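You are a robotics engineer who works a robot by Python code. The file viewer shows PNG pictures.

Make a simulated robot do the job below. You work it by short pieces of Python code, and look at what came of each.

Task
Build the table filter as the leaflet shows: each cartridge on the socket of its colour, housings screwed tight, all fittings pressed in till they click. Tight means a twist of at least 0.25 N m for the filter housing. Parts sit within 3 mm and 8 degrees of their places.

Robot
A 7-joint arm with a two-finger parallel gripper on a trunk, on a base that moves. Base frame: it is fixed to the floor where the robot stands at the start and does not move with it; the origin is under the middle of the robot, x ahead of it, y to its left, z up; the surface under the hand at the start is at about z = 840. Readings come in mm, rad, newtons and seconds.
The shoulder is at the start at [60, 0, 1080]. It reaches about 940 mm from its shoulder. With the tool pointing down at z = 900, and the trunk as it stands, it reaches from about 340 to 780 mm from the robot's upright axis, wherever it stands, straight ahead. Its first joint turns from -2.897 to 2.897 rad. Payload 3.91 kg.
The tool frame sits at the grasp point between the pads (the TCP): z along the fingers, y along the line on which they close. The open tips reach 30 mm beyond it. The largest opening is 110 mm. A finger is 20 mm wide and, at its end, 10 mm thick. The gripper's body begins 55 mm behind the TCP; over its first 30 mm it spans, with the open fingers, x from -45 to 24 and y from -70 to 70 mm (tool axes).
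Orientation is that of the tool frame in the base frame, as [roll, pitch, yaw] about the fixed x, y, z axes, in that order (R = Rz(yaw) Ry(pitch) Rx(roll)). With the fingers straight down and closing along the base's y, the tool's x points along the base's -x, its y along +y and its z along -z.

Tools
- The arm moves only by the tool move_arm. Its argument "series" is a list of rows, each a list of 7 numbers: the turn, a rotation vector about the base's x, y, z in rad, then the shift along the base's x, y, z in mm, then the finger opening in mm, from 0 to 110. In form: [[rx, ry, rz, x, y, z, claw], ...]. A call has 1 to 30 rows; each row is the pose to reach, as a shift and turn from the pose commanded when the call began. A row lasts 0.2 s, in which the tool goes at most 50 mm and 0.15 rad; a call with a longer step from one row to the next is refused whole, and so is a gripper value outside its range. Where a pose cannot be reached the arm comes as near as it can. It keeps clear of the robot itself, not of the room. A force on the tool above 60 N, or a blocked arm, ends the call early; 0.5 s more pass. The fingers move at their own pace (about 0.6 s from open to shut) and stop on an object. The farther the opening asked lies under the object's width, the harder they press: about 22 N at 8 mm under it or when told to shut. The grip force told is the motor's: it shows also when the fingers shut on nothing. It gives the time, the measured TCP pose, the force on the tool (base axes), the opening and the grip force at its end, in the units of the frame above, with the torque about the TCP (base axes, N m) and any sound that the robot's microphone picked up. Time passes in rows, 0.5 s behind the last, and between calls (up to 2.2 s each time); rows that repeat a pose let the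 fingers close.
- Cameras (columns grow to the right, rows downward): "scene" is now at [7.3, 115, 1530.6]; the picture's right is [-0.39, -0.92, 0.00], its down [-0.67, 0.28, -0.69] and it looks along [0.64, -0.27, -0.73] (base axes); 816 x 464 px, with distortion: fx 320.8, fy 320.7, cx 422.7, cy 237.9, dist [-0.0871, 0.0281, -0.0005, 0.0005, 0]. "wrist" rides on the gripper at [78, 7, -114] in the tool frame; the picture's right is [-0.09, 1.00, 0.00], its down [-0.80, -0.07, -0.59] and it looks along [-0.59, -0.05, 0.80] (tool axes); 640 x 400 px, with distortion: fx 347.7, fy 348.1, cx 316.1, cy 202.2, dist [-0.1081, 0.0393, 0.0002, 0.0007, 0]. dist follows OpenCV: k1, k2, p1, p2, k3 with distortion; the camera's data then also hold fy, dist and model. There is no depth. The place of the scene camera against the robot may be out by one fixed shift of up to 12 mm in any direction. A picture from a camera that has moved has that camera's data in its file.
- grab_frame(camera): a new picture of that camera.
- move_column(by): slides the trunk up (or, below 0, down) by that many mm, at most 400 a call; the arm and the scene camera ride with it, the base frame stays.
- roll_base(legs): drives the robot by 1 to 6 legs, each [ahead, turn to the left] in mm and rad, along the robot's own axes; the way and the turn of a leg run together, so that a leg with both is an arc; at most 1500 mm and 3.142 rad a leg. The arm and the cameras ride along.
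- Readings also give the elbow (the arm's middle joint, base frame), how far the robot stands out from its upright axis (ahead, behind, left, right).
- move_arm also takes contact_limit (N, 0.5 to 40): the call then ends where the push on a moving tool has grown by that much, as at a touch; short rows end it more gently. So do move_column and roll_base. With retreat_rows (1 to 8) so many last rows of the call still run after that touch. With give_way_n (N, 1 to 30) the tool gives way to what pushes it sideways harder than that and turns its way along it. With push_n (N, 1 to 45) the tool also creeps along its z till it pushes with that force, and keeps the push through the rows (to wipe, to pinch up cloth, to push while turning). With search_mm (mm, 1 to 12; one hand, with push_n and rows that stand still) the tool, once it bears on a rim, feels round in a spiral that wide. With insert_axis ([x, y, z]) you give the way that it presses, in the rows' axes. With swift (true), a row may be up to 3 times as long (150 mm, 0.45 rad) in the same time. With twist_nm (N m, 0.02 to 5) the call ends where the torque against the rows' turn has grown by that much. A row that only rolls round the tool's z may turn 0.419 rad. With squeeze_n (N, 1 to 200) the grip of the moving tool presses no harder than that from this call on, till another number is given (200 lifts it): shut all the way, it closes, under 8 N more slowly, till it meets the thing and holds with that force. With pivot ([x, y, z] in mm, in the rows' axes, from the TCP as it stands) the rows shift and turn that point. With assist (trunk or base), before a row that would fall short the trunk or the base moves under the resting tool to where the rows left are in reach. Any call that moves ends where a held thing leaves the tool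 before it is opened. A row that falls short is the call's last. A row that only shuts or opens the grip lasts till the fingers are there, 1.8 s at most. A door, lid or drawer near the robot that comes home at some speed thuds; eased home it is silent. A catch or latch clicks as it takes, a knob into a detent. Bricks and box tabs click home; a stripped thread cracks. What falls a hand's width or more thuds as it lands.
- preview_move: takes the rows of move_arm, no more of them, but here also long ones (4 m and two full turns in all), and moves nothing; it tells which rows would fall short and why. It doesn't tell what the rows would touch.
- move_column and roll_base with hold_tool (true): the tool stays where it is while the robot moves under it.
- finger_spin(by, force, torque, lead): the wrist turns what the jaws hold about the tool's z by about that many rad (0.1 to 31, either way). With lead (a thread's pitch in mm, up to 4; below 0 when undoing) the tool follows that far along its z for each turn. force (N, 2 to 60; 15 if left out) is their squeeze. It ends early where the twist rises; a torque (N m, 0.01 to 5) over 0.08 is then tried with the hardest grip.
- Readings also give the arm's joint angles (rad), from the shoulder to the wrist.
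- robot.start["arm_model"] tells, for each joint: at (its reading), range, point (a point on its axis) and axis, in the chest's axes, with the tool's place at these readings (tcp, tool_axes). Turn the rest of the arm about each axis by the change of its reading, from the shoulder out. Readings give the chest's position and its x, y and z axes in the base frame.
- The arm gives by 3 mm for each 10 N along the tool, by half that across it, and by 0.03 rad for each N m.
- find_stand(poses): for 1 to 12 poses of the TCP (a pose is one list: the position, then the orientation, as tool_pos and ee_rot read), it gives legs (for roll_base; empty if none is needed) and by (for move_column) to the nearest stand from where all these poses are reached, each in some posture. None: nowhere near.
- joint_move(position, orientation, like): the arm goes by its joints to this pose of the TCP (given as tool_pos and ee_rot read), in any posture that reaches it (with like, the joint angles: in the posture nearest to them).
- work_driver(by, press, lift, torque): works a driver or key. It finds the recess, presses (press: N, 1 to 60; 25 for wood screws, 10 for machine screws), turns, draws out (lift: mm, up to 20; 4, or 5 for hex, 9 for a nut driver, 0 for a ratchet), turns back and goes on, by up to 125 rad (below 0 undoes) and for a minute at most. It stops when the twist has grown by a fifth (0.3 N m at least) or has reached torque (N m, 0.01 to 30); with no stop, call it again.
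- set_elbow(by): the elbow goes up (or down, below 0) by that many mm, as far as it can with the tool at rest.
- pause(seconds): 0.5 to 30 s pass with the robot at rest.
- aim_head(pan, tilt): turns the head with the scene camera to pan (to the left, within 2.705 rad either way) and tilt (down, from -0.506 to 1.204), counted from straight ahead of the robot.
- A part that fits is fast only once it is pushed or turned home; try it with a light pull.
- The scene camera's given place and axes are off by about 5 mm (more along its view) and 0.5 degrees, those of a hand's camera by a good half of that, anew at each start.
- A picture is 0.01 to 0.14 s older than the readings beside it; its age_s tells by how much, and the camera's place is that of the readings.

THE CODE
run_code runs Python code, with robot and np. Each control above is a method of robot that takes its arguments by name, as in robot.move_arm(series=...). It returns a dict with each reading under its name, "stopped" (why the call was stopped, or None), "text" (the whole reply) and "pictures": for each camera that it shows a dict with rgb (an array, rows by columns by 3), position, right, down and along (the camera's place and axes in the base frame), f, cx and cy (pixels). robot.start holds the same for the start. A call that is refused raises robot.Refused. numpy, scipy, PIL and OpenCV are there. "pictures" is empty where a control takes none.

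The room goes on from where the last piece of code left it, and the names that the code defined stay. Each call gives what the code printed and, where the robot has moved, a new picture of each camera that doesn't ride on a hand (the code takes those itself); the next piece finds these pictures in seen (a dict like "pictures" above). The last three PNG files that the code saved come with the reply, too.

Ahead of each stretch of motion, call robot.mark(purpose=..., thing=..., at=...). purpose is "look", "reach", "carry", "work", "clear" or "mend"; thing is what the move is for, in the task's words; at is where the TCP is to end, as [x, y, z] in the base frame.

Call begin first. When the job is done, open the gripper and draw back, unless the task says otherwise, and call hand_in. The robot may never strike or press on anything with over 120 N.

Request:
begin()

```text
The code runs in /workdir/runs/start0.
time_s: 0.0
tool_pos: [378.4, -162.8, 1108.5]
ee_rot: [-3.141, 0.0, -3.142]
wrist_force: [0.0, 0.2, 0.1]
moment: [-0.01, 0.02, 0.02]
width: 110.2
grasp_force: 0.0
joint angles: [0.325, -0.002, -0.147, 2.108, 0.0, 1.035, -0.471]
elbow: [90.8, -21.0, 1457.8]
trunk travel left (down, up): [-525.0, 85.0]
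robot x, y, heading: [1.3, 2.7, 0.0]
stands out: [434.0, 250.0, 258.0, 258.0]
chest position: [0.9, -0.8, 1079.5]
chest axes: [[1.0, 0.0, 0.0], [0.0, 1.0, 0.0], [0.0, 0.0, 1.0]]
head pan, tilt: [-0.396, 0.812]
at 0 s; pictures: scene
```

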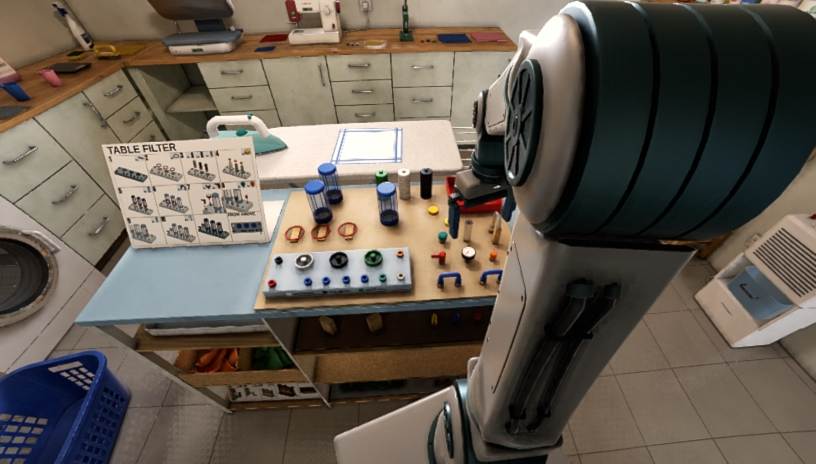

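```python
import cv2, os
from PIL import Image
print(robot.start.keys())
print(robot.start['arm_model'])
print([m for m in dir(robot) if not m.startswith('_')])
s=robot.grab_frame(camera='scene'); w=robot.grab_frame(camera='wrist')
print(s['text']); print(w['text'])
S=s['pictures']['scene']; W=w['pictures']['wrist']
print({k:v for k,v in S.items() if k!='rgb'})
print({k:v for k,v in W.items() if k!='rgb'})
def crop(img,x0,y0,x1,y1,k,name):
    c=img[y0:y1,x0:x1]
    c=cv2.resize(c,None,fx=k,fy=k,interpolation=cv2.INTER_CUBIC)
    Image.fromarray(c).save(name)
crop(S['rgb'],90,130,280,255,7,'a.png')
crop(S['rgb'],250,150,530,320,5,'b.png')
crop(W['rgb'],0,0,640,400,2,'c.png')
```

```text
dict_keys(['stopped', 'text', 'time_s', 'tool_pos', 'ee_rot', 'wrist_force', 'moment', 'width', 'grasp_force', 'joint angles', 'elbow', 'trunk travel left (down, up)', 'robot x, y, heading', 'stands out', 'chest position', 'chest axes', 'head pan, tilt', 'pictures', 'arm_model'])
{'at': [0.32515, -0.0014, -0.14608, 2.10871, -0.00017, 1.03411, -0.47124], 'range': [[-2.86234, 2.86234], [-1.46608, 2.05949], [-2.56563, 2.56563], [0.03491, 2.56563], [-2.86234, 2.86234], [-2.00713, 2.00713], [-3.00197, 3.00197]], 'point': [[60.0, 0.0, -159.9], [60.0, 0.0, 0.1], [59.8, 0.0, 114.1], [93.2, -17.0, 380.1], [196.1, -69.5, 355.3], [378.4, -162.4, 233.7], [378.4, -162.4, 163.7]], 'axis': [[0.0, 0.0, -1.0], [0.3195, 0.9476, 0.0], [-0.0013, 0.0004, 1.0], [0.4541, 0.891, 0.0002], [0.7658, -0.3902, -0.5113], [0.454, 0.891, 0.0001], [0.0001, 0.0, -1.0]], 'slides': [False, False, False, False, False, False, False], 'tcp': [378.4, -162.4, 28.7], 'tool_axes': [[-1.0, 0.0001, -0.0001], [0.0001, 1.0, 0.0], [0.0001, 0.0, -1.0]]}
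['Refused', 'start']
taken
taken
{'position': array([   7.3,  115. , 1530.6]), 'right': array([-0.3861, -0.9225,  0.    ]), 'down': array([-0.669 ,  0.2799, -0.6885]), 'along': array([ 0.6352, -0.2658, -0.7252]), 'f': 320.8, 'cx': 422.7, 'cy': 237.9, 'fy': 320.7, 'dist': array([-0.0871,  0.0281, -0.0005,  0.0005,  0.    ]), 'model': 'radial', 'age_s': 0.066}
{'position': array([ 301.6, -152.9, 1224.1]), 'right': array([0.0891, 0.996 , 0.0011]), 'down': array([ 0.8016, -0.0724,  0.5935]), 'along': array([ 0.5912, -0.0521, -0.8049]), 'f': 347.7, 'cx': 316.1, 'cy': 202.2, 'fy': 348.1, 'dist': array([-0.1081,  0.0393,  0.0002,  0.0007,  0.    ]), 'model': 'radial', 'age_s': 0.089}
at 0 s; pictures: a.png, b.png, c.png
```

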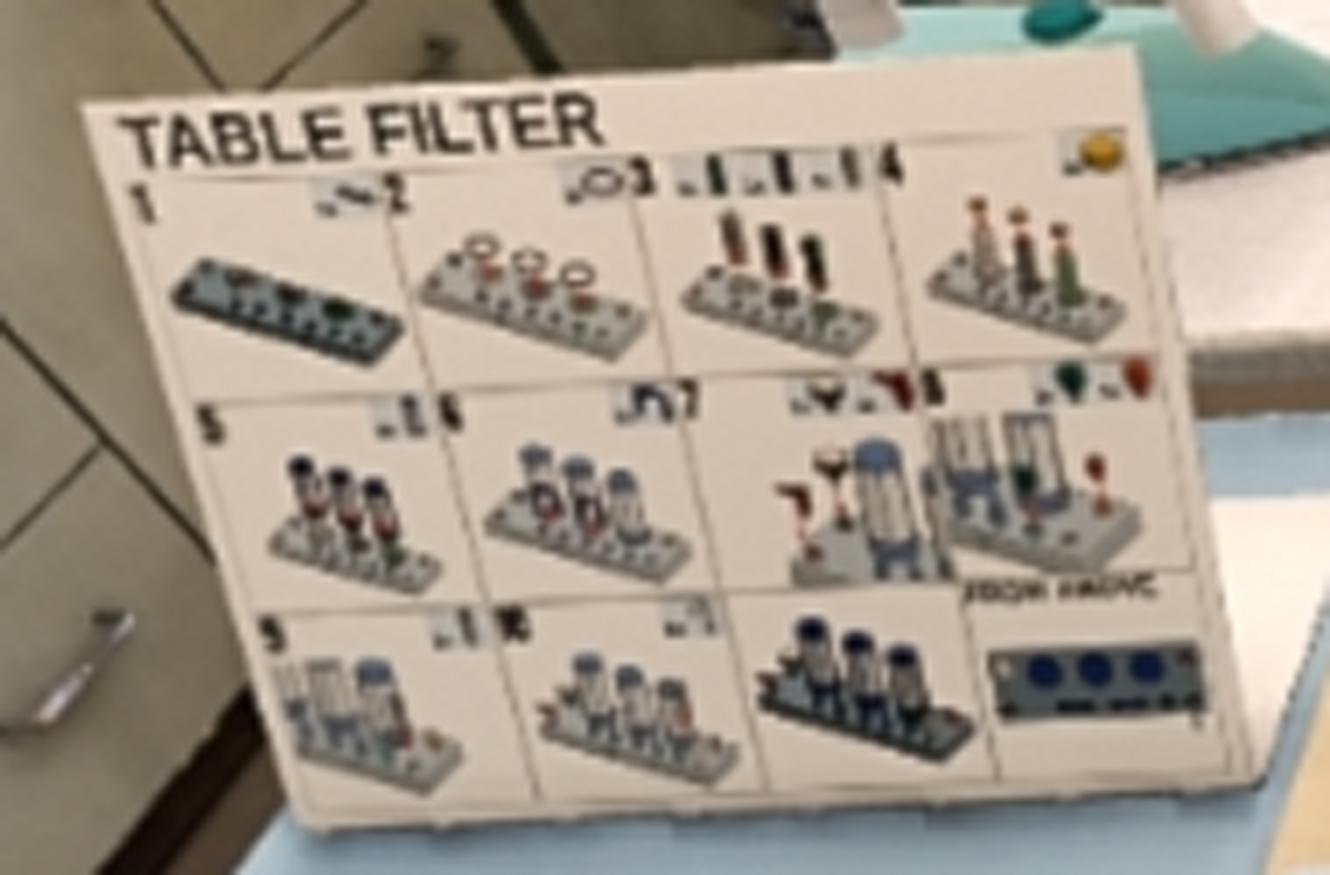

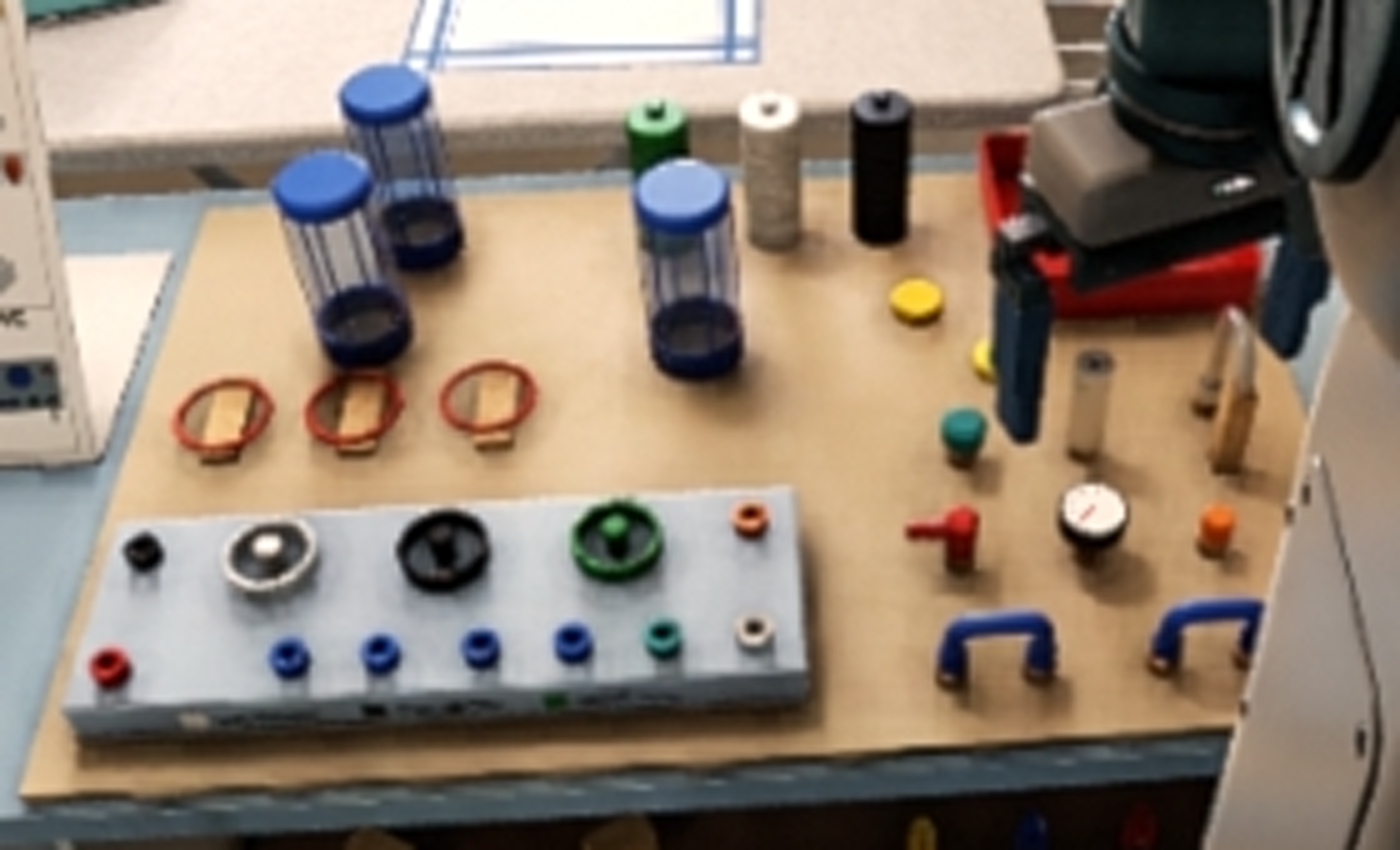

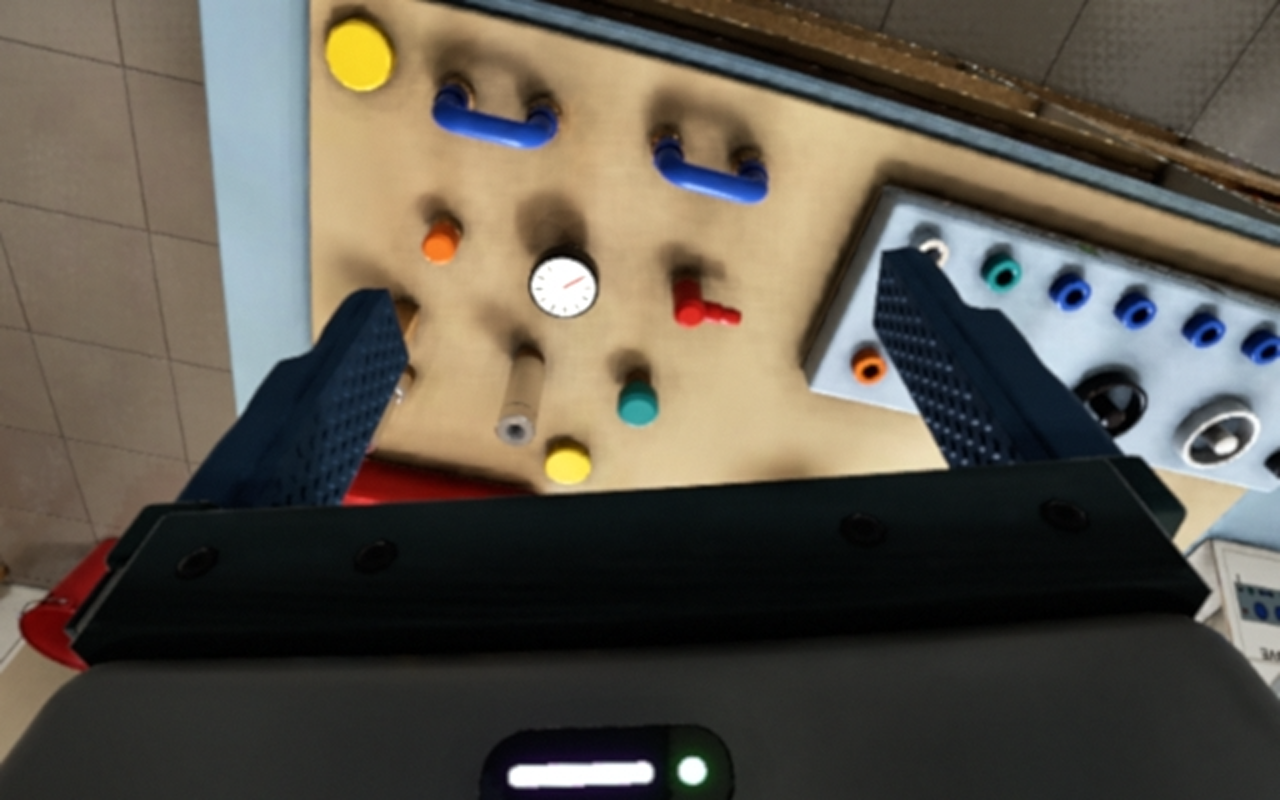

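```python
from scipy.spatial.transform import Rotation as Rot
np.set_printoptions(precision=1,suppress=True,linewidth=160)
def Kmat(P): return np.array([[P['f'],0,P['cx']],[0,P['fy'],P['cy']],[0,0,1.]])
def Rcam(P):
    M=np.array([P['right'],P['down'],P['along']],float).T
    u,_,vt=np.linalg.svd(M); return u@vt
def ray(P,uv):
    p=cv2.undistortPointsIter(np.array([[uv]],float),Kmat(P),np.array(P['dist']),None,None,(3,50,1e-9))[0,0]
    d=Rcam(P)@np.array([p[0],p[1],1.]); return d/np.linalg.norm(d)
def onz(P,uv,z):
    d=ray(P,uv); o=np.array(P['position']); return o+d*(z-o[2])/d[2]
def proj(P,X):
    X=np.atleast_2d(np.array(X,float)); c=(X-np.array(P['position']))@Rcam(P)
    uv,_=cv2.projectPoints(c,np.zeros(3),np.zeros(3),Kmat(P),np.array(P['dist'])); return uv[:,0,:]
def tri(obs):
    A=np.zeros((3,3));b=np.zeros(3)
    for P,uv in obs:
        d=ray(P,uv);M=np.eye(3)-np.outer(d,d);A+=M;b+=M@np.array(P['position'])
    X=np.linalg.solve(A,b)
    return X,[np.round(proj(P,X)[0]-uv,1) for P,uv in obs]
def avg(cam,n=8):
    fr=[robot.grab_frame(camera=cam)['pictures'][cam] for i in range(n)]
    P=dict(fr[-1]); P['rgb']=np.clip(np.mean([f['rgb'].astype(float) for f in fr],0)+.5,0,255).astype(np.uint8); return P
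S0=avg('scene',12); W0=avg('wrist',8)
def ortho(P,z,x0,x1,y0,y1,k=2,name=None,grid=50):
    # up = +x, left = +y
    xs=np.arange(x1,x0,-1/k); ys=np.arange(y1,y0,-1/k)
    X,Y=np.meshgrid(xs,ys,indexing='ij')
    pts=np.stack([X.ravel(),Y.ravel(),np.full(X.size,z)],1)
    c=(pts-np.array(P['position']))@Rcam(P)
    a=c[:,0]/c[:,2];b=c[:,1]/c[:,2];r2=a*a+b*b;k1,k2,p1,p2,k3=P['dist']
    g=1+k1*r2+k2*r2*r2
    u=P['f']*(a*g+2*p1*a*b+p2*(r2+2*a*a))+P['cx']; v=P['fy']*(b*g+p1*(r2+2*b*b)+2*p2*a*b)+P['cy']
    u[c[:,2]<=0]=-99
    im=cv2.remap(P['rgb'],u.reshape(X.shape).astype('f'),v.reshape(X.shape).astype('f'),cv2.INTER_CUBIC)
    im=np.ascontiguousarray(im)
    if grid:
        ov=im.copy()
        for x in np.arange(np.ceil(x0/grid)*grid,x1,grid):
            r=int(round((x1-x)*k)); cv2.line(ov,(0,r),(im.shape[1],r),(255,255,0),1); cv2.putText(im,'%d'%x,(2,r-2),0,.45,(255,0,255),1); cv2.putText(ov,'%d'%x,(2,r-2),0,.45,(255,0,255),1)
        for y in np.arange(np.ceil(y0/grid)*grid,y1,grid):
            r=int(round((y1-y)*k)); cv2.line(ov,(r,0),(r,im.shape[0]),(255,255,0),1); cv2.putText(im,'%d'%y,(r+2,12),0,.45,(255,0,255),1); cv2.putText(ov,'%d'%y,(r+2,12),0,.45,(255,0,255),1)
        im=cv2.addWeighted(im,.65,ov,.35,0)
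    if name: Image.fromarray(im).save(name)
    return im
ortho(S0,840,250,950,-450,650,1.3,'a.png')
ortho(W0,840,250,750,-450,350,1.6,'c.png')
for uv in [(133,248),(270,242),(102,145),(252,136)]: print(onz(S0,uv,840))
crop(S0['rgb'],90,130,280,255,7,'b.png')
```

```text
[913.7 694.2 840. ]
[772.7 289.8 840. ]
[1699.9  971.3  840. ]
[1481.7  321.4  840. ]
at 0 s; pictures: a.png, c.png, b.png
```

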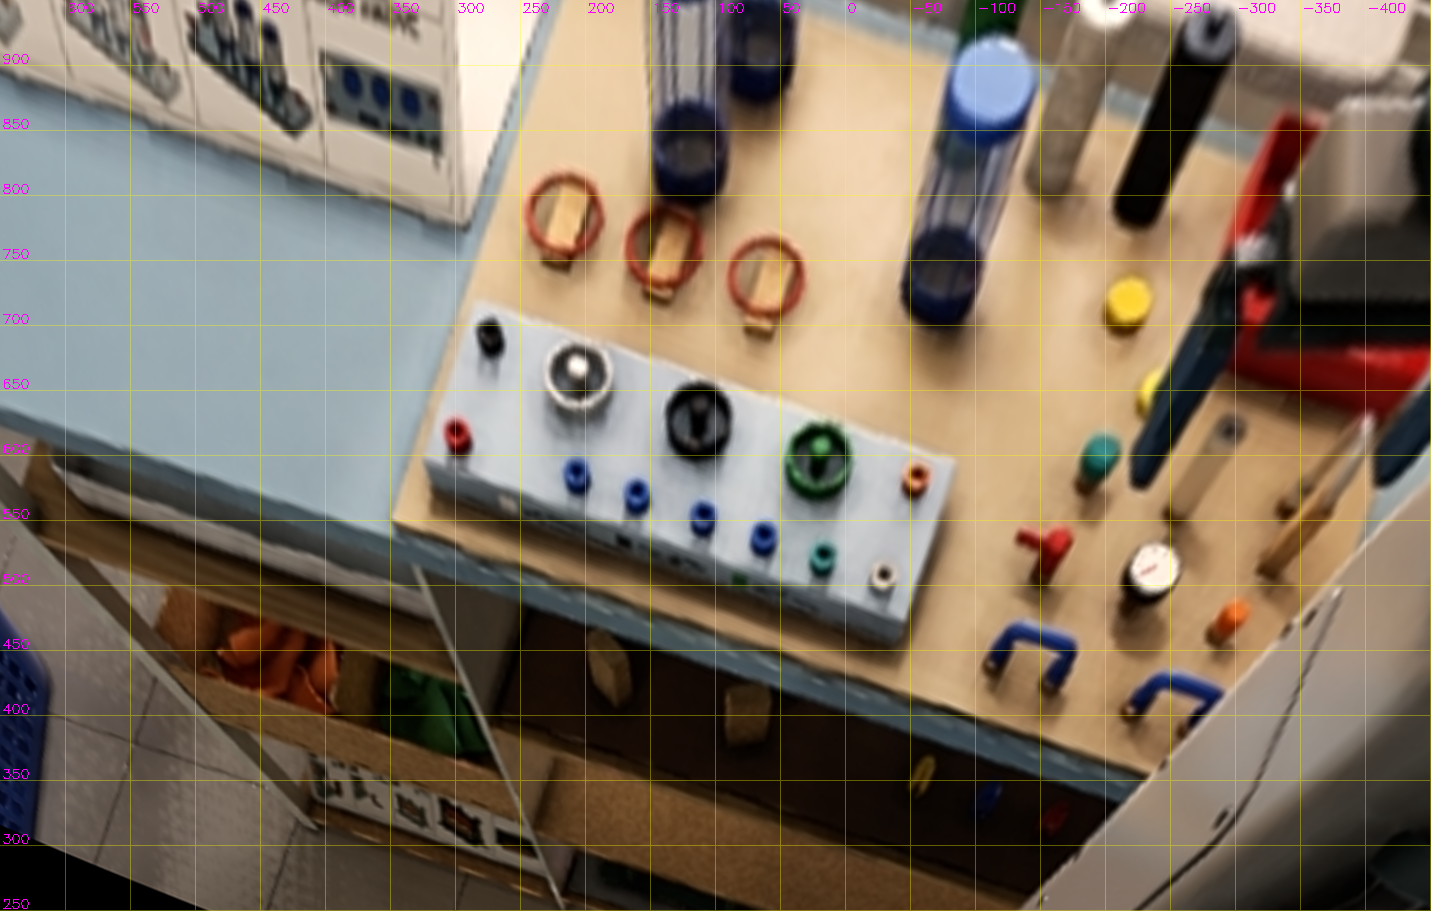

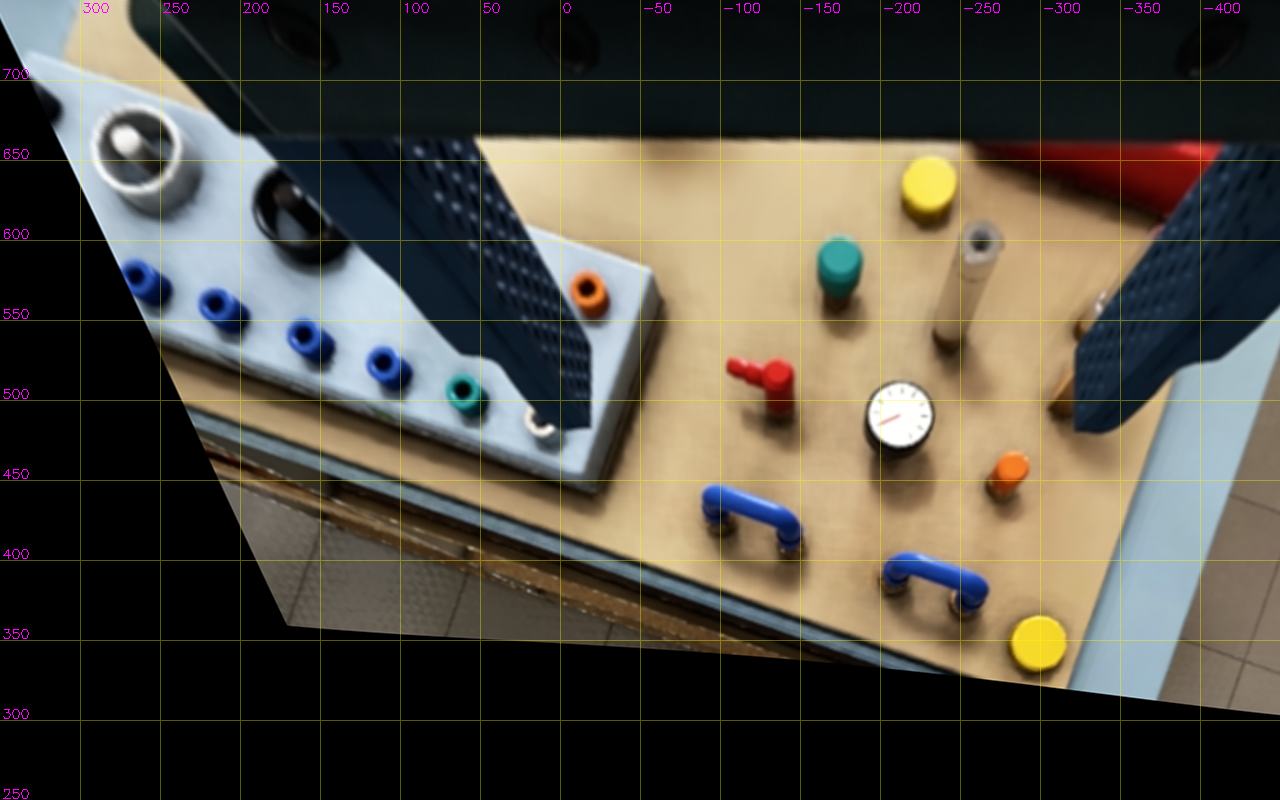

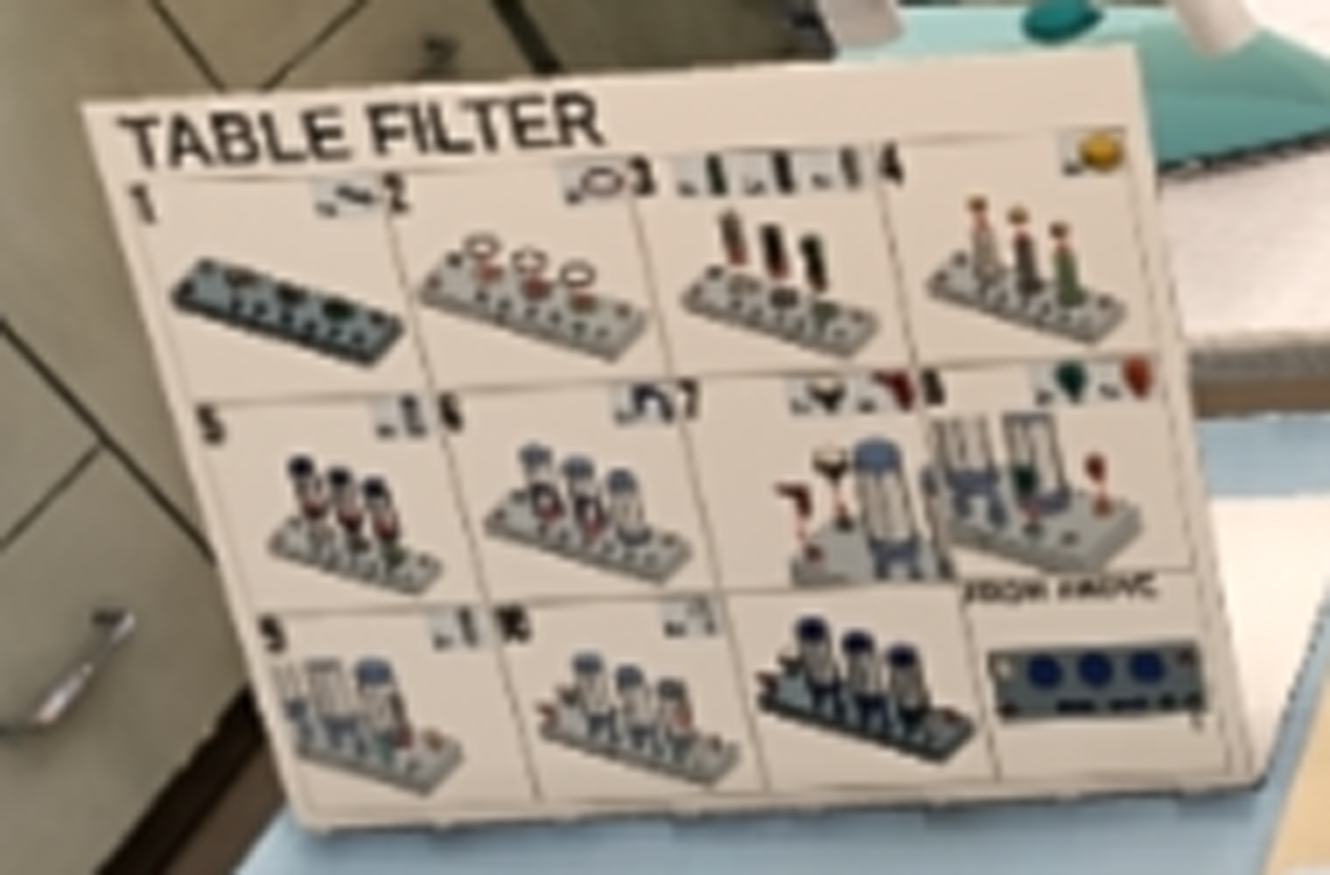

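```python
import time
yaw=np.pi-0.32
poses=[[895,65,960,np.pi,0,yaw],[795,-225,950,np.pi,0,yaw],[770,210,880,np.pi,0,yaw],[348,-297,872,np.pi,0,yaw],[420,-120,890,np.pi,0,yaw],[490,-20,920,np.pi,0,yaw],[590,290,920,np.pi,0,yaw],[530,100,920,np.pi,0,yaw],[895,65,1060,np.pi,0,yaw],[795,-225,1050,np.pi,0,yaw]]
r=robot.find_stand(poses=poses); print(r['text'])
# own kinematics
AM=robot.start['arm_model']
q0=np.array(AM['at']); Pj=np.array(AM['point']); Aj=np.array(AM['axis']); Aj/=np.linalg.norm(Aj,axis=1)[:,None]
def fk(q):
    R=np.eye(3);t=np.zeros(3);pts=[]
    for i in range(7):
        pts.append(R@Pj[i]+t)
        Ri=Rot.from_rotvec(Aj[i]*(q[i]-q0[i])).as_matrix()
        t=t+R@(Pj[i]-Ri@Pj[i]); R=R@Ri
    return R@np.array(AM['tcp'])+t, R@np.array(AM['tool_axes']).T, np.array(pts)
print(fk(q0))
print(np.linalg.norm(Pj[3]-Pj[1]),np.linalg.norm(Pj[5]-Pj[3]))
crop(S0['rgb'],300,300,620,464,4,'a.png')
```

```text
legs: None
by: None
(array([ 378.4, -162.4,   28.7]), array([[-1.,  0.,  0.],
       [ 0.,  1.,  0.],
       [-0.,  0., -1.]]), array([[  60. ,    0. , -159.9],
       [  60. ,    0. ,    0.1],
       [  59.8,    0. ,  114.1],
       [  93.2,  -17. ,  380.1],
       [ 196.1,  -69.5,  355.3],
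       [ 378.4, -162.4,  233.7],
       [ 378.4, -162.4,  163.7]]))
381.82619082509257 352.01301112316855
at 0 s; pictures: scene, a.png
```

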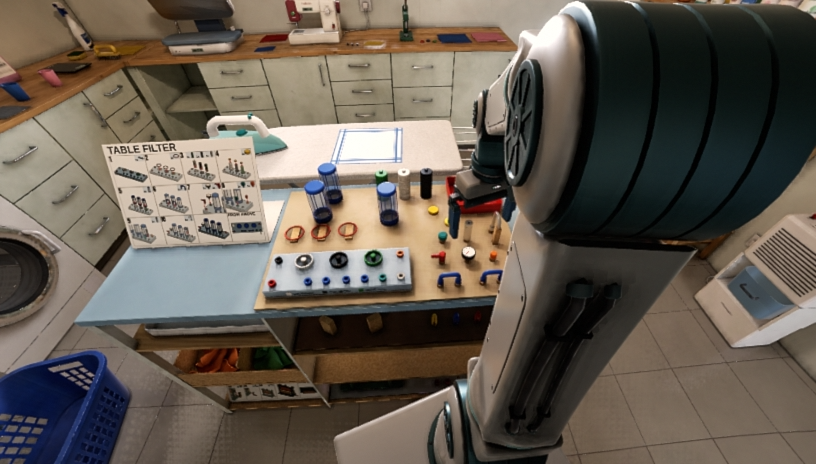

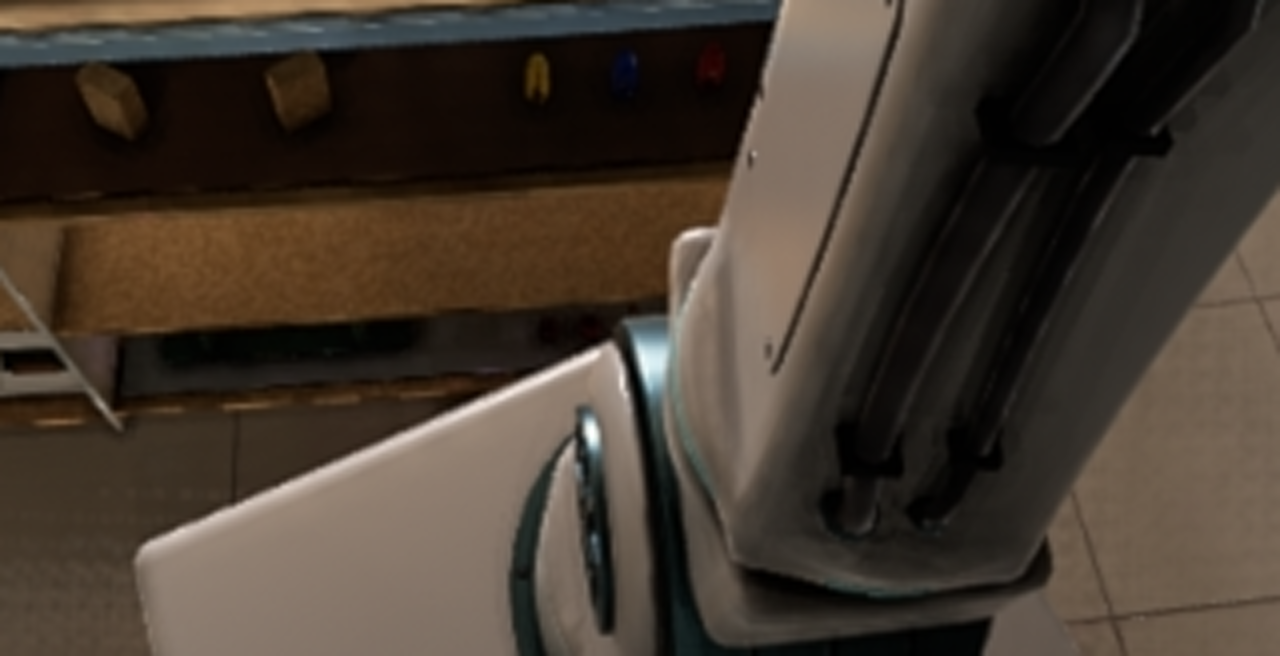

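```python
for idx in [[0],[1],[0,1],[0,1,2],[0,1,2,5,6,7],[0,1,2,3,5,6,7],[0,1,2,3,4,5,6,7],[2,3,4,5,6,7],[8,9,5,6,7]]:
    r=robot.find_stand(poses=[poses[i] for i in idx]); print(idx,r['text'].replace('\n',' | '))
for z in [300,400,850,900,950]: print(z,onz(S0,(335,437),z),onz(S0,(453,386),z))
print(onz(S0,(330,407),0),onz(S0,(228,412),0))
```

```text
[0] legs: [[0.0, 0.785], [212.1, 0.0], [0.0, -1.047]] | by: 0.0
[1] legs: [[0.0, -1.063], [772.2, 0.0], [0.0, 0.801]] | by: 0.0
[0, 1] legs: [[0.0, 0.785], [212.1, 0.0], [0.0, -1.047]] | by: 0.0
[0, 1, 2] legs: [[0.0, 0.785], [212.1, 0.0], [0.0, -1.047]] | by: 0.0
[0, 1, 2, 5, 6, 7] legs: [[0.0, 0.785], [212.1, 0.0], [0.0, -1.047]] | by: 0.0
[0, 1, 2, 3, 5, 6, 7] legs: [[0.0, 0.785], [212.1, 0.0], [0.0, -1.047]] | by: 0.0
[0, 1, 2, 3, 4, 5, 6, 7] legs: [[0.0, 0.785], [212.1, 0.0], [0.0, -1.047]] | by: 0.0
[2, 3, 4, 5, 6, 7] legs: [[0.0, 0.785], [106.1, 0.0], [0.0, -0.785]] | by: 0.0
[8, 9, 5, 6, 7] legs: None | by: None
300 [337.  301.2 300. ] [ 339.2 -146.2  300. ]
400 [310.2 286.1 400. ] [ 312.2 -124.9  400. ]
850 [189.6 218.  850. ] [190.9 -29.4 850. ]
900 [176.2 210.4 900. ] [177.4 -18.8 900. ]
950 [162.9 202.9 950. ] [163.9  -8.2 950. ]
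[545.1 339.8   0. ] [690.4 777.1   0. ]
at 0 s; pictures: scene
```

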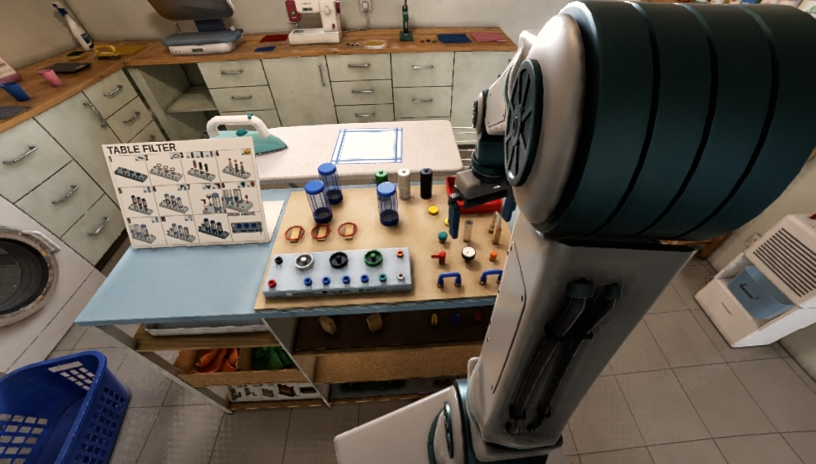

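```python
def show(r):
    t=r['text']
    keep=[l for l in t.split('\n') if not any(l.startswith(k) for k in ['chest axes','stands out','head pan','trunk travel','chest position','robot x','elbow'])]
    print(' | '.join(keep))
robot.mark(purpose='reach',thing='table filter parts (stand in front of them)',at=[457,-124,1108])
r=robot.roll_base(legs=[[0,1.25],[130,0],[94,-1.571],[35,0]])
print(r['text'])
r=robot.aim_head(pan=0.0,tilt=0.85)
print(r['text'])
```

```text
time_s: 9.2
tool_pos: [452.7, -136.2, 1108.7]
ee_rot: [-3.14, 0.0, 2.793]
wrist_force: [0.0, 0.3, 0.4]
moment: [0.02, 0.01, -0.01]
width: 110.2
grasp_force: 0.1
joint angles: [0.325, 0.0, -0.147, 2.108, 0.0, 1.035, -0.469]
elbow: [231.6, 96.1, 1458.3]
trunk travel left (down, up): [-525.0, 85.0]
robot x, y, heading: [151.7, 147.2, -0.347]
stands out: [435.0, 259.0, 258.0, 258.0]
chest position: [152.1, 146.9, 1079.7]
chest axes: [[0.9399, -0.3413, -0.0002], [0.3413, 0.9399, 0.0], [0.0001, -0.0001, 1.0]]
head pan, tilt: [-0.396, 0.812]
time_s: 10.5
tool_pos: [452.4, -136.3, 1108.8]
ee_rot: [-3.14, 0.0, 2.793]
wrist_force: [-0.7, -0.3, -0.9]
moment: [0.0, 0.0, -0.02]
width: 110.2
grasp_force: 0.0
joint angles: [0.325, 0.0, -0.147, 2.108, 0.0, 1.035, -0.469]
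elbow: [234.1, 97.0, 1458.8]
trunk travel left (down, up): [-525.0, 85.0]
robot x, y, heading: [151.8, 147.2, -0.347]
stands out: [434.0, 259.0, 258.0, 258.0]
chest position: [152.0, 146.9, 1079.7]
chest axes: [[0.9397, -0.3419, 0.0], [0.3419, 0.9397, 0.0], [0.0, 0.0, 1.0]]
head pan, tilt: [0.0, 0.852]
at 10 s; pictures: scene
```

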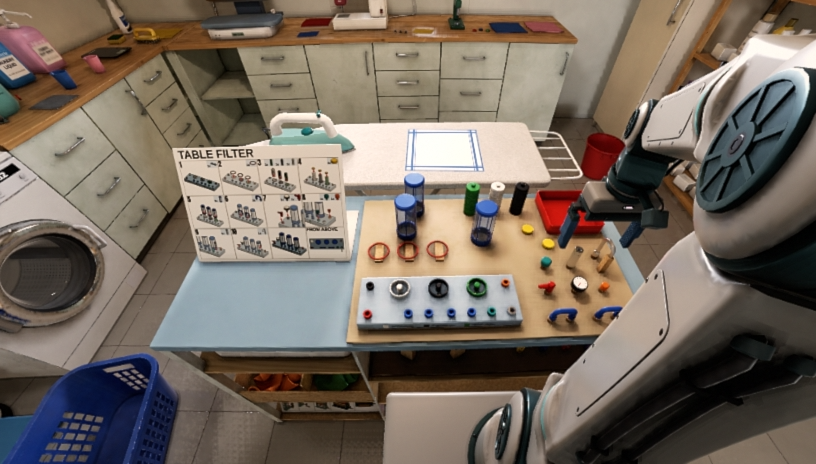

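```python
S1=avg('scene',12); W1=avg('wrist',8)
crop(S1['rgb'],165,138,360,270,7,'a.png')
crop(S1['rgb'],340,165,660,350,4.5,'b.png')
crop(W1['rgb'],0,0,640,280,2.3,'c.png')
print({k:v for k,v in S1.items() if k!='rgb'})
print({k:v for k,v in W1.items() if k!='rgb'})
```

```text
{'position': array([ 214.2,  283.4, 1527. ]), 'right': array([-0.3, -0.9,  0. ]), 'down': array([-0.7,  0.3, -0.7]), 'along': array([ 0.6, -0.2, -0.8]), 'f': 320.8, 'cx': 422.7, 'cy': 237.9, 'fy': 320.7, 'dist': array([-0.1,  0. , -0. ,  0. ,  0. ]), 'model': 'radial', 'age_s': 0.071}
{'position': array([ 382. , -102.3, 1224.4]), 'right': array([ 0.4,  0.9, -0. ]), 'down': array([ 0.7, -0.3,  0.6]), 'along': array([ 0.5, -0.3, -0.8]), 'f': 347.7, 'cx': 316.1, 'cy': 202.2, 'fy': 348.1, 'dist': array([-0.1,  0. ,  0. ,  0. ,  0. ]), 'model': 'radial', 'age_s': 0.062}
at 10 s; pictures: a.png, b.png, c.png
```

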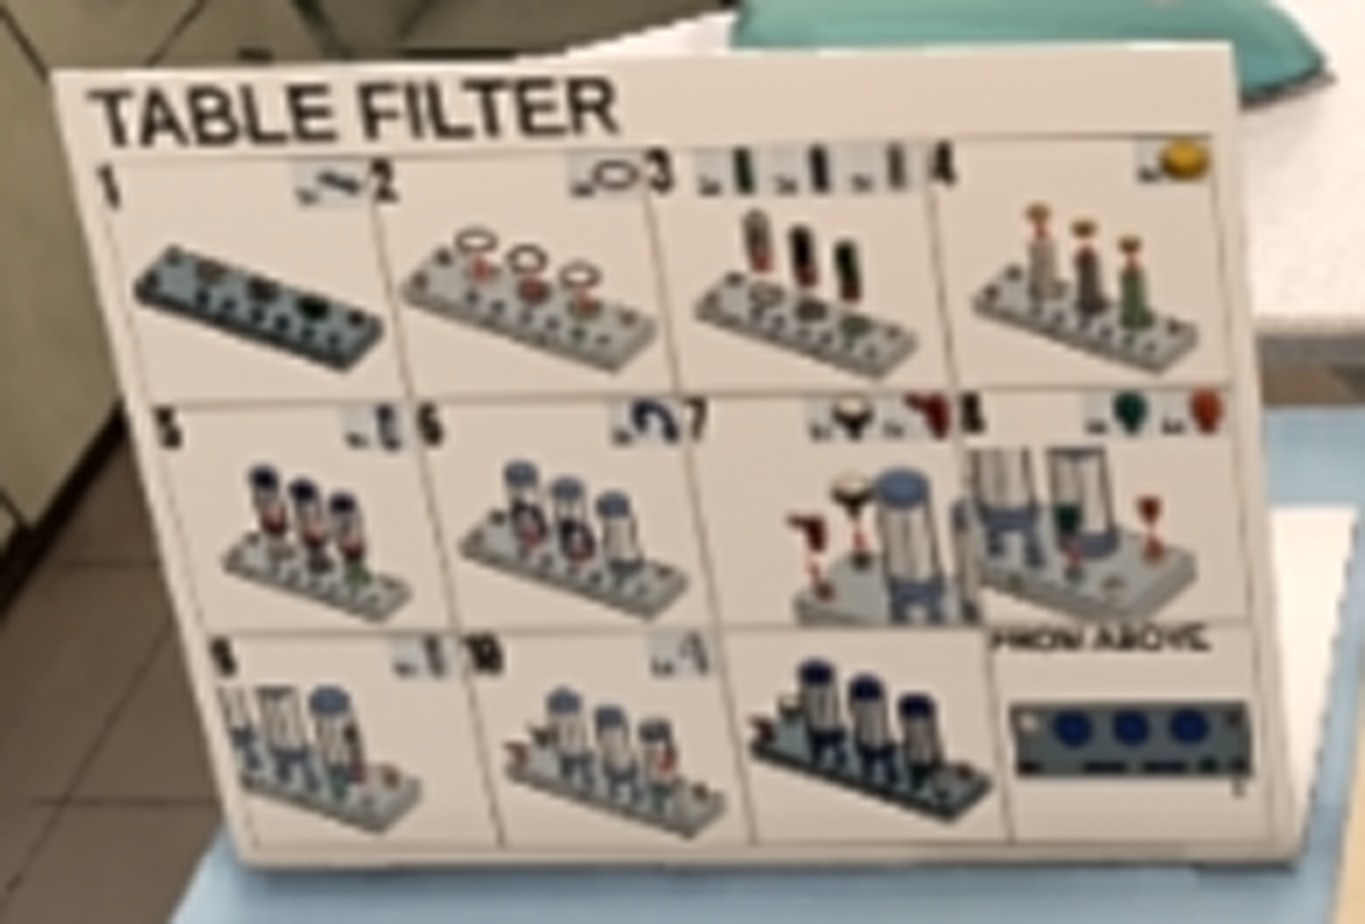

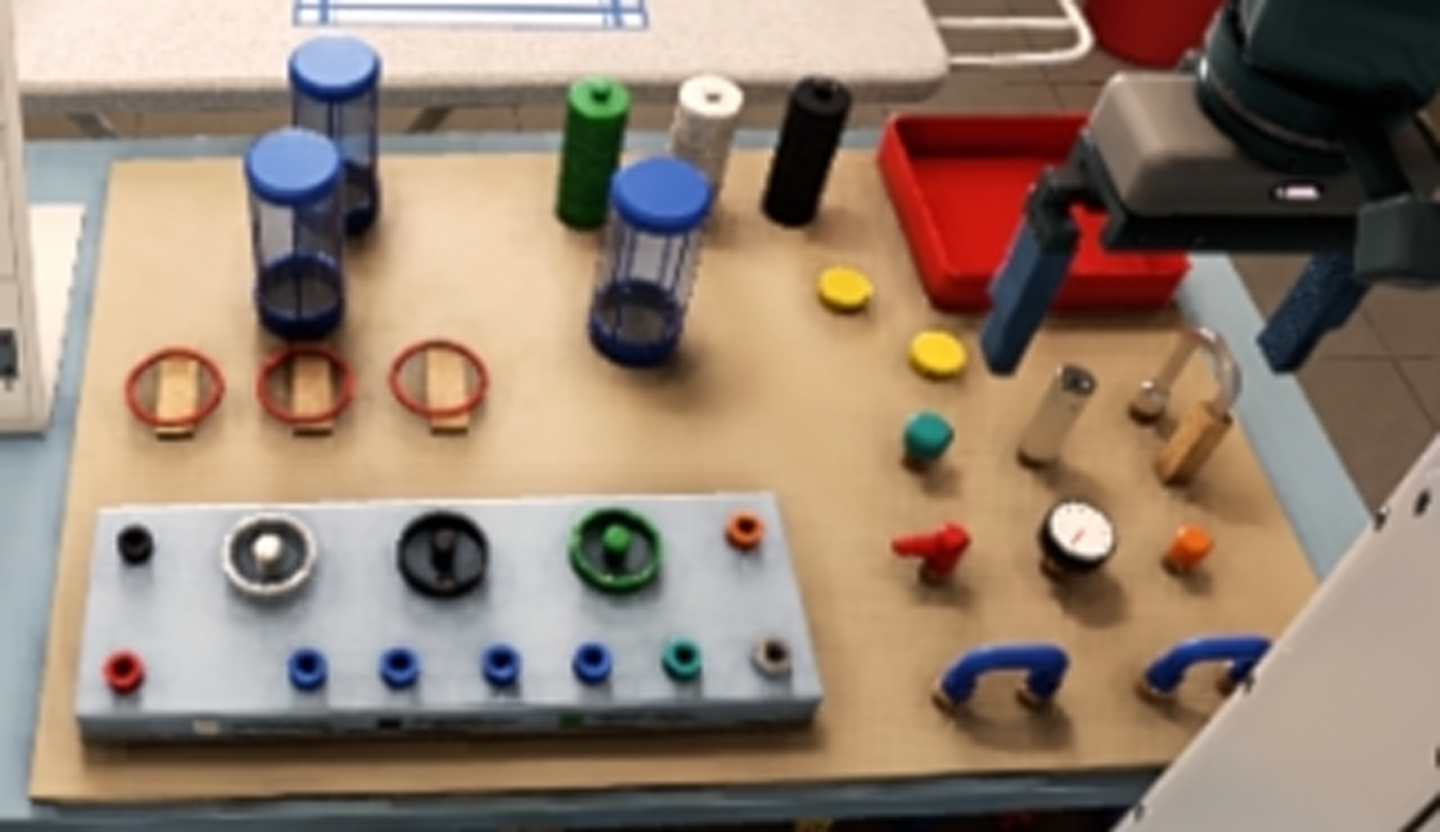

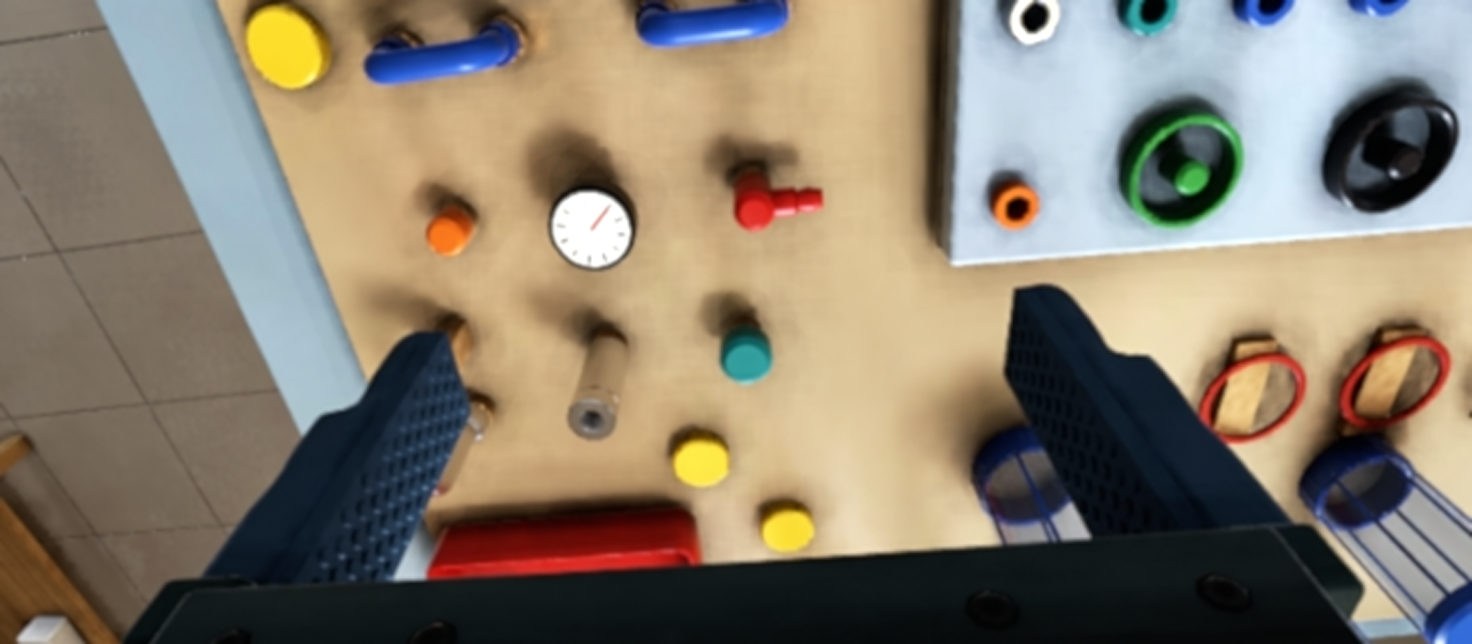

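```python
np.set_printoptions(precision=2,suppress=True,linewidth=160)
TH=np.radians(-18.3)
def Rz(a): return Rot.from_rotvec([0,0,a]).as_matrix()
RT=Rz(TH)
def B(p): return RT@np.array(p,float)      # table (u,v,z) -> base
def T(p): return RT.T@np.array(p,float)    # base -> table
RDOWN=np.diag([-1.,1,-1])
def ori(yaw=0,lean=0,roll=0):
    # yaw (deg) about z from the table's axes; lean (deg): hand's body leans toward the camera side; roll: about the hand's x
    return RT@Rz(np.radians(yaw))@Rot.from_rotvec([0,-np.radians(lean),0]).as_matrix()@Rot.from_rotvec([np.radians(roll),0,0]).as_matrix()@RDOWN
ST={}
def upd(r):
    ST['r']=r; ST['p']=np.array(r['tool_pos'],float); ST['R']=Rot.from_euler('xyz',r['ee_rot']).as_matrix(); ST['w']=r['width']; return r
upd(r); ST['claw']=110.
def brief(r):
    Rt=RT.T@ST['R']@RDOWN.T
    e=np.degrees(Rot.from_matrix(Rt).as_euler('xyz'))
    extra=[l for l in r['text'].split('\n') if not any(l.startswith(k) for k in ['time_s','tool_pos','ee_rot','wrist_force','moment','width','grasp_force','joint angles','chest','stands out','head pan','trunk travel','robot x','elbow'])]
    print('t=%.1f'%r['time_s'],'uvz',T(r['tool_pos']),'rpy',e,'F',T(r['wrist_force']),'M',T(r['moment']),'w',r['width'],'g',r['grasp_force'],'stop:',r['stopped'],extra)
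def mkrows(way,speed=42.,wspeed=0.125,blend=35.,ease=True):
    # way: list of (pos_table, R_base, claw); corners are rounded; returns rows relative to the present pose
    P=[ST['p']]+[B(w[0]) for w in way]; Rs=[ST['R']]+[w[1] for w in way]; C=[ST['claw']]+[w[2] for w in way]
    rv=[Rot.from_matrix(R@ST['R'].T).as_rotvec() for R in Rs]
    X=np.array([np.r_[rv[i]*speed/wspeed,P[i]-P[0],C[i]] for i in range(len(P))])
    dist=lambda a,b:max(np.linalg.norm((a-b)[:3]),np.linalg.norm((a-b)[3:6]),1e-6)
    pts=[X[0]]
    for i in range(1,len(X)-1):
        bl=way[i-1][3] if len(way[i-1])>3 else blend
        d0=dist(X[i],X[i-1]);d1=dist(X[i],X[i+1])
        a=X[i]+(X[i-1]-X[i])*min(bl/d0,.5); b=X[i]+(X[i+1]-X[i])*min(bl/d1,.5)
        for t in np.linspace(0,1,15): pts.append((1-t)**2*a+2*t*(1-t)*X[i]+t*t*b)
    pts.append(X[-1]); pts=np.array(pts)
    s=np.r_[0,np.cumsum([dist(pts[i],pts[i+1]) for i in range(len(pts)-1)])]; L=s[-1]
    # step lengths: ramp up, cruise, ramp down
    for n in range(1,200):
        k=np.arange(n); st=np.minimum(1,np.minimum((k+1)/2.5,(n-k)/3.5 if ease else 9))*speed
        if st.sum()>=L: break
    ss=np.cumsum(st)/st.sum()*L
    out=np.array([np.interp(ss,s,pts[:,j]) for j in range(7)]).T
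    out[:,:3]*=wspeed/speed
    out[:,6]=np.clip(out[:,6],0,110)
    return out
def go(way,speed=42.,wspeed=0.125,blend=35.,tail=[],ease=True,quiet=False,**kw):
    rows=mkrows(way,speed,wspeed,blend,ease).tolist()
    for c in tail: rows.append(rows[-1][:6]+[c])
    assert len(rows)<=30,len(rows)
    r=upd(robot.move_arm(series=rows,**kw)); ST['claw']=rows[-1][6]
    if not quiet: brief(r)
    return r
def prev(way,**kw):
    rows=mkrows(way,**kw).tolist(); print(len(rows),robot.preview_move(series=rows)['text'])
def mark(p,thing,at): robot.mark(purpose=p,thing=thing,at=[float(round(x,1)) for x in B(at)])
V={'W0':W0,'W1':W1,'S0':S0,'S1':S1}
W0['tp']=np.array(robot.start['tool_pos']);W0['tR']=Rot.from_euler('xyz',robot.start['ee_rot']).as_matrix()
W1['tp']=ST['p'];W1['tR']=ST['R']
def snap(name,n=5):
    P=avg('wrist',n);P['tp']=ST['p'].copy();P['tR']=ST['R'].copy();P['w']=ST['w'];V[name]=P;return P
print(T(ST['p']))
for nm,uv in dict(ring1=(379,251),ring2=(408,251),ring3=(438,249)).items(): print(nm,T(onz(S1,uv,850)))
way=[((510,270,1085),ori(),110)]
prev(way)
mark('reach','O-ring',(510,270,1085))
go(way)
P=snap('W2'); crop(P['rgb'],0,0,640,280,2.3,'c.png')
```

```text
[ 472.32   12.64 1108.8 ]
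ring1 [663.27 439.01 850.  ]
ring2 [661.06 360.28 850.  ]
ring3 [665.69 278.61 850.  ]
9 every row is in reach
t=12.6 uvz [ 508.88  270.57 1084.7 ] rpy [-0.09  0.06 -0.3 ] F [0.19 0.38 0.1 ] M [ 0.03  0.01 -0.01] w 110.2 g 0.1 stop: None ["joints allow a turn about the tool's z of: [2.618, -3.142]"]
at 13 s; pictures: scene, c.png
```

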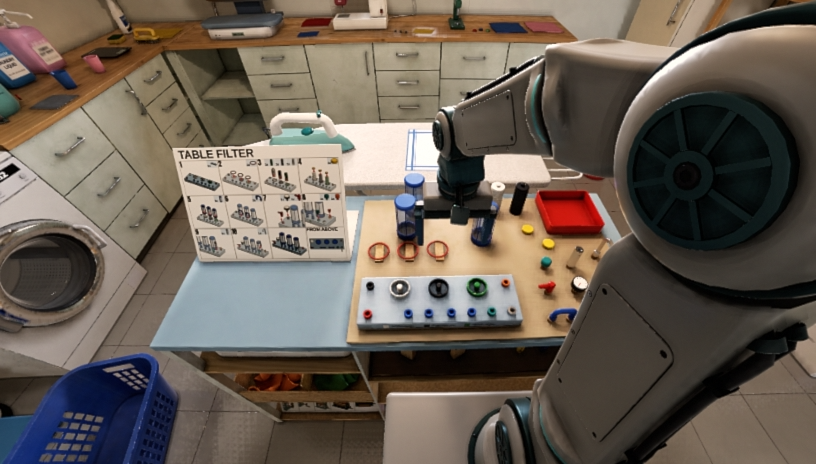

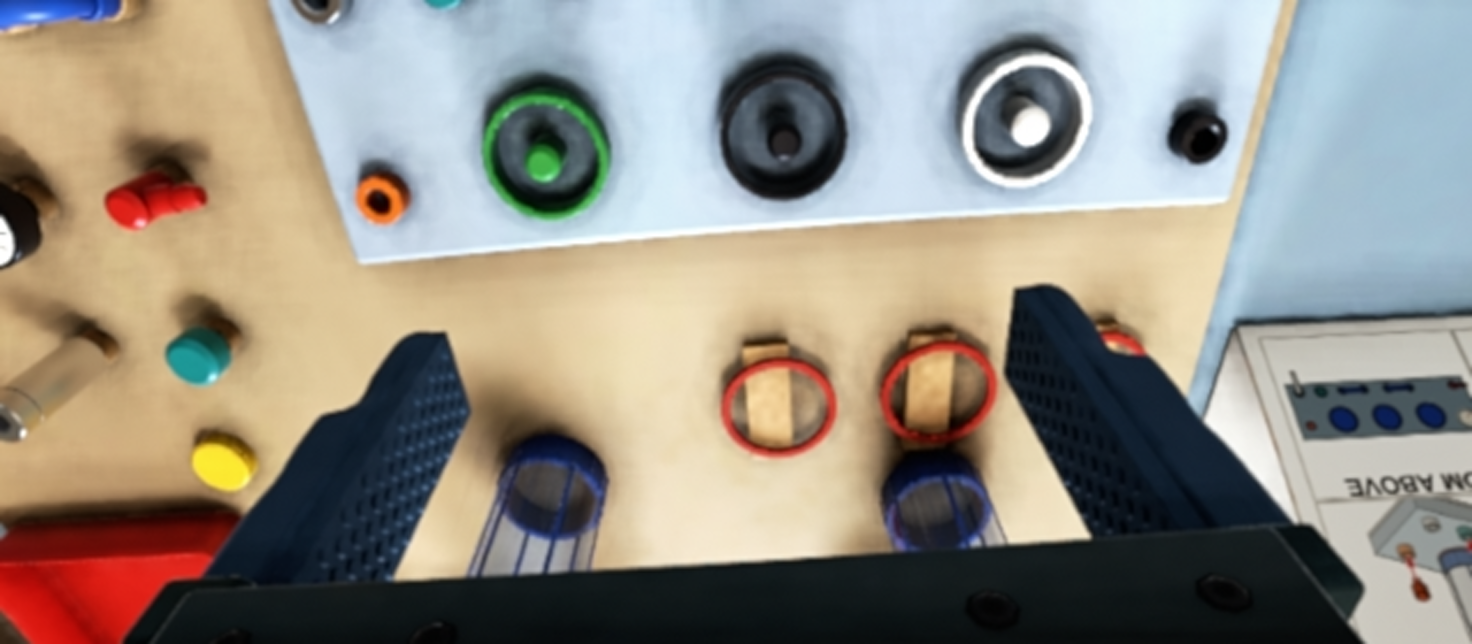

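```python
way=[((610,445,1040),ori(15,12),72)]
prev(way)
mark('reach','O-ring',(610,445,1040))
go(way)
P=snap('W3',8); im=P['rgb'][::-1,::-1].copy(); crop(im,0,120,640,400,2.3,'c.png'); crop(im,0,130,300,330,5,'a.png')
```

```text
8 every row is in reach
t=14.9 uvz [ 611.43  445.83 1040.4 ] rpy [ -0.03 -11.8   15.11] F [ 1.01 -0.19 -0.4 ] M [ 0.04 -0.01  0.01] w 71.8 g 0.1 stop: None ["joints allow a turn about the tool's z of: [3.665, -4.189]"]
at 15 s; pictures: scene, c.png, a.png
```

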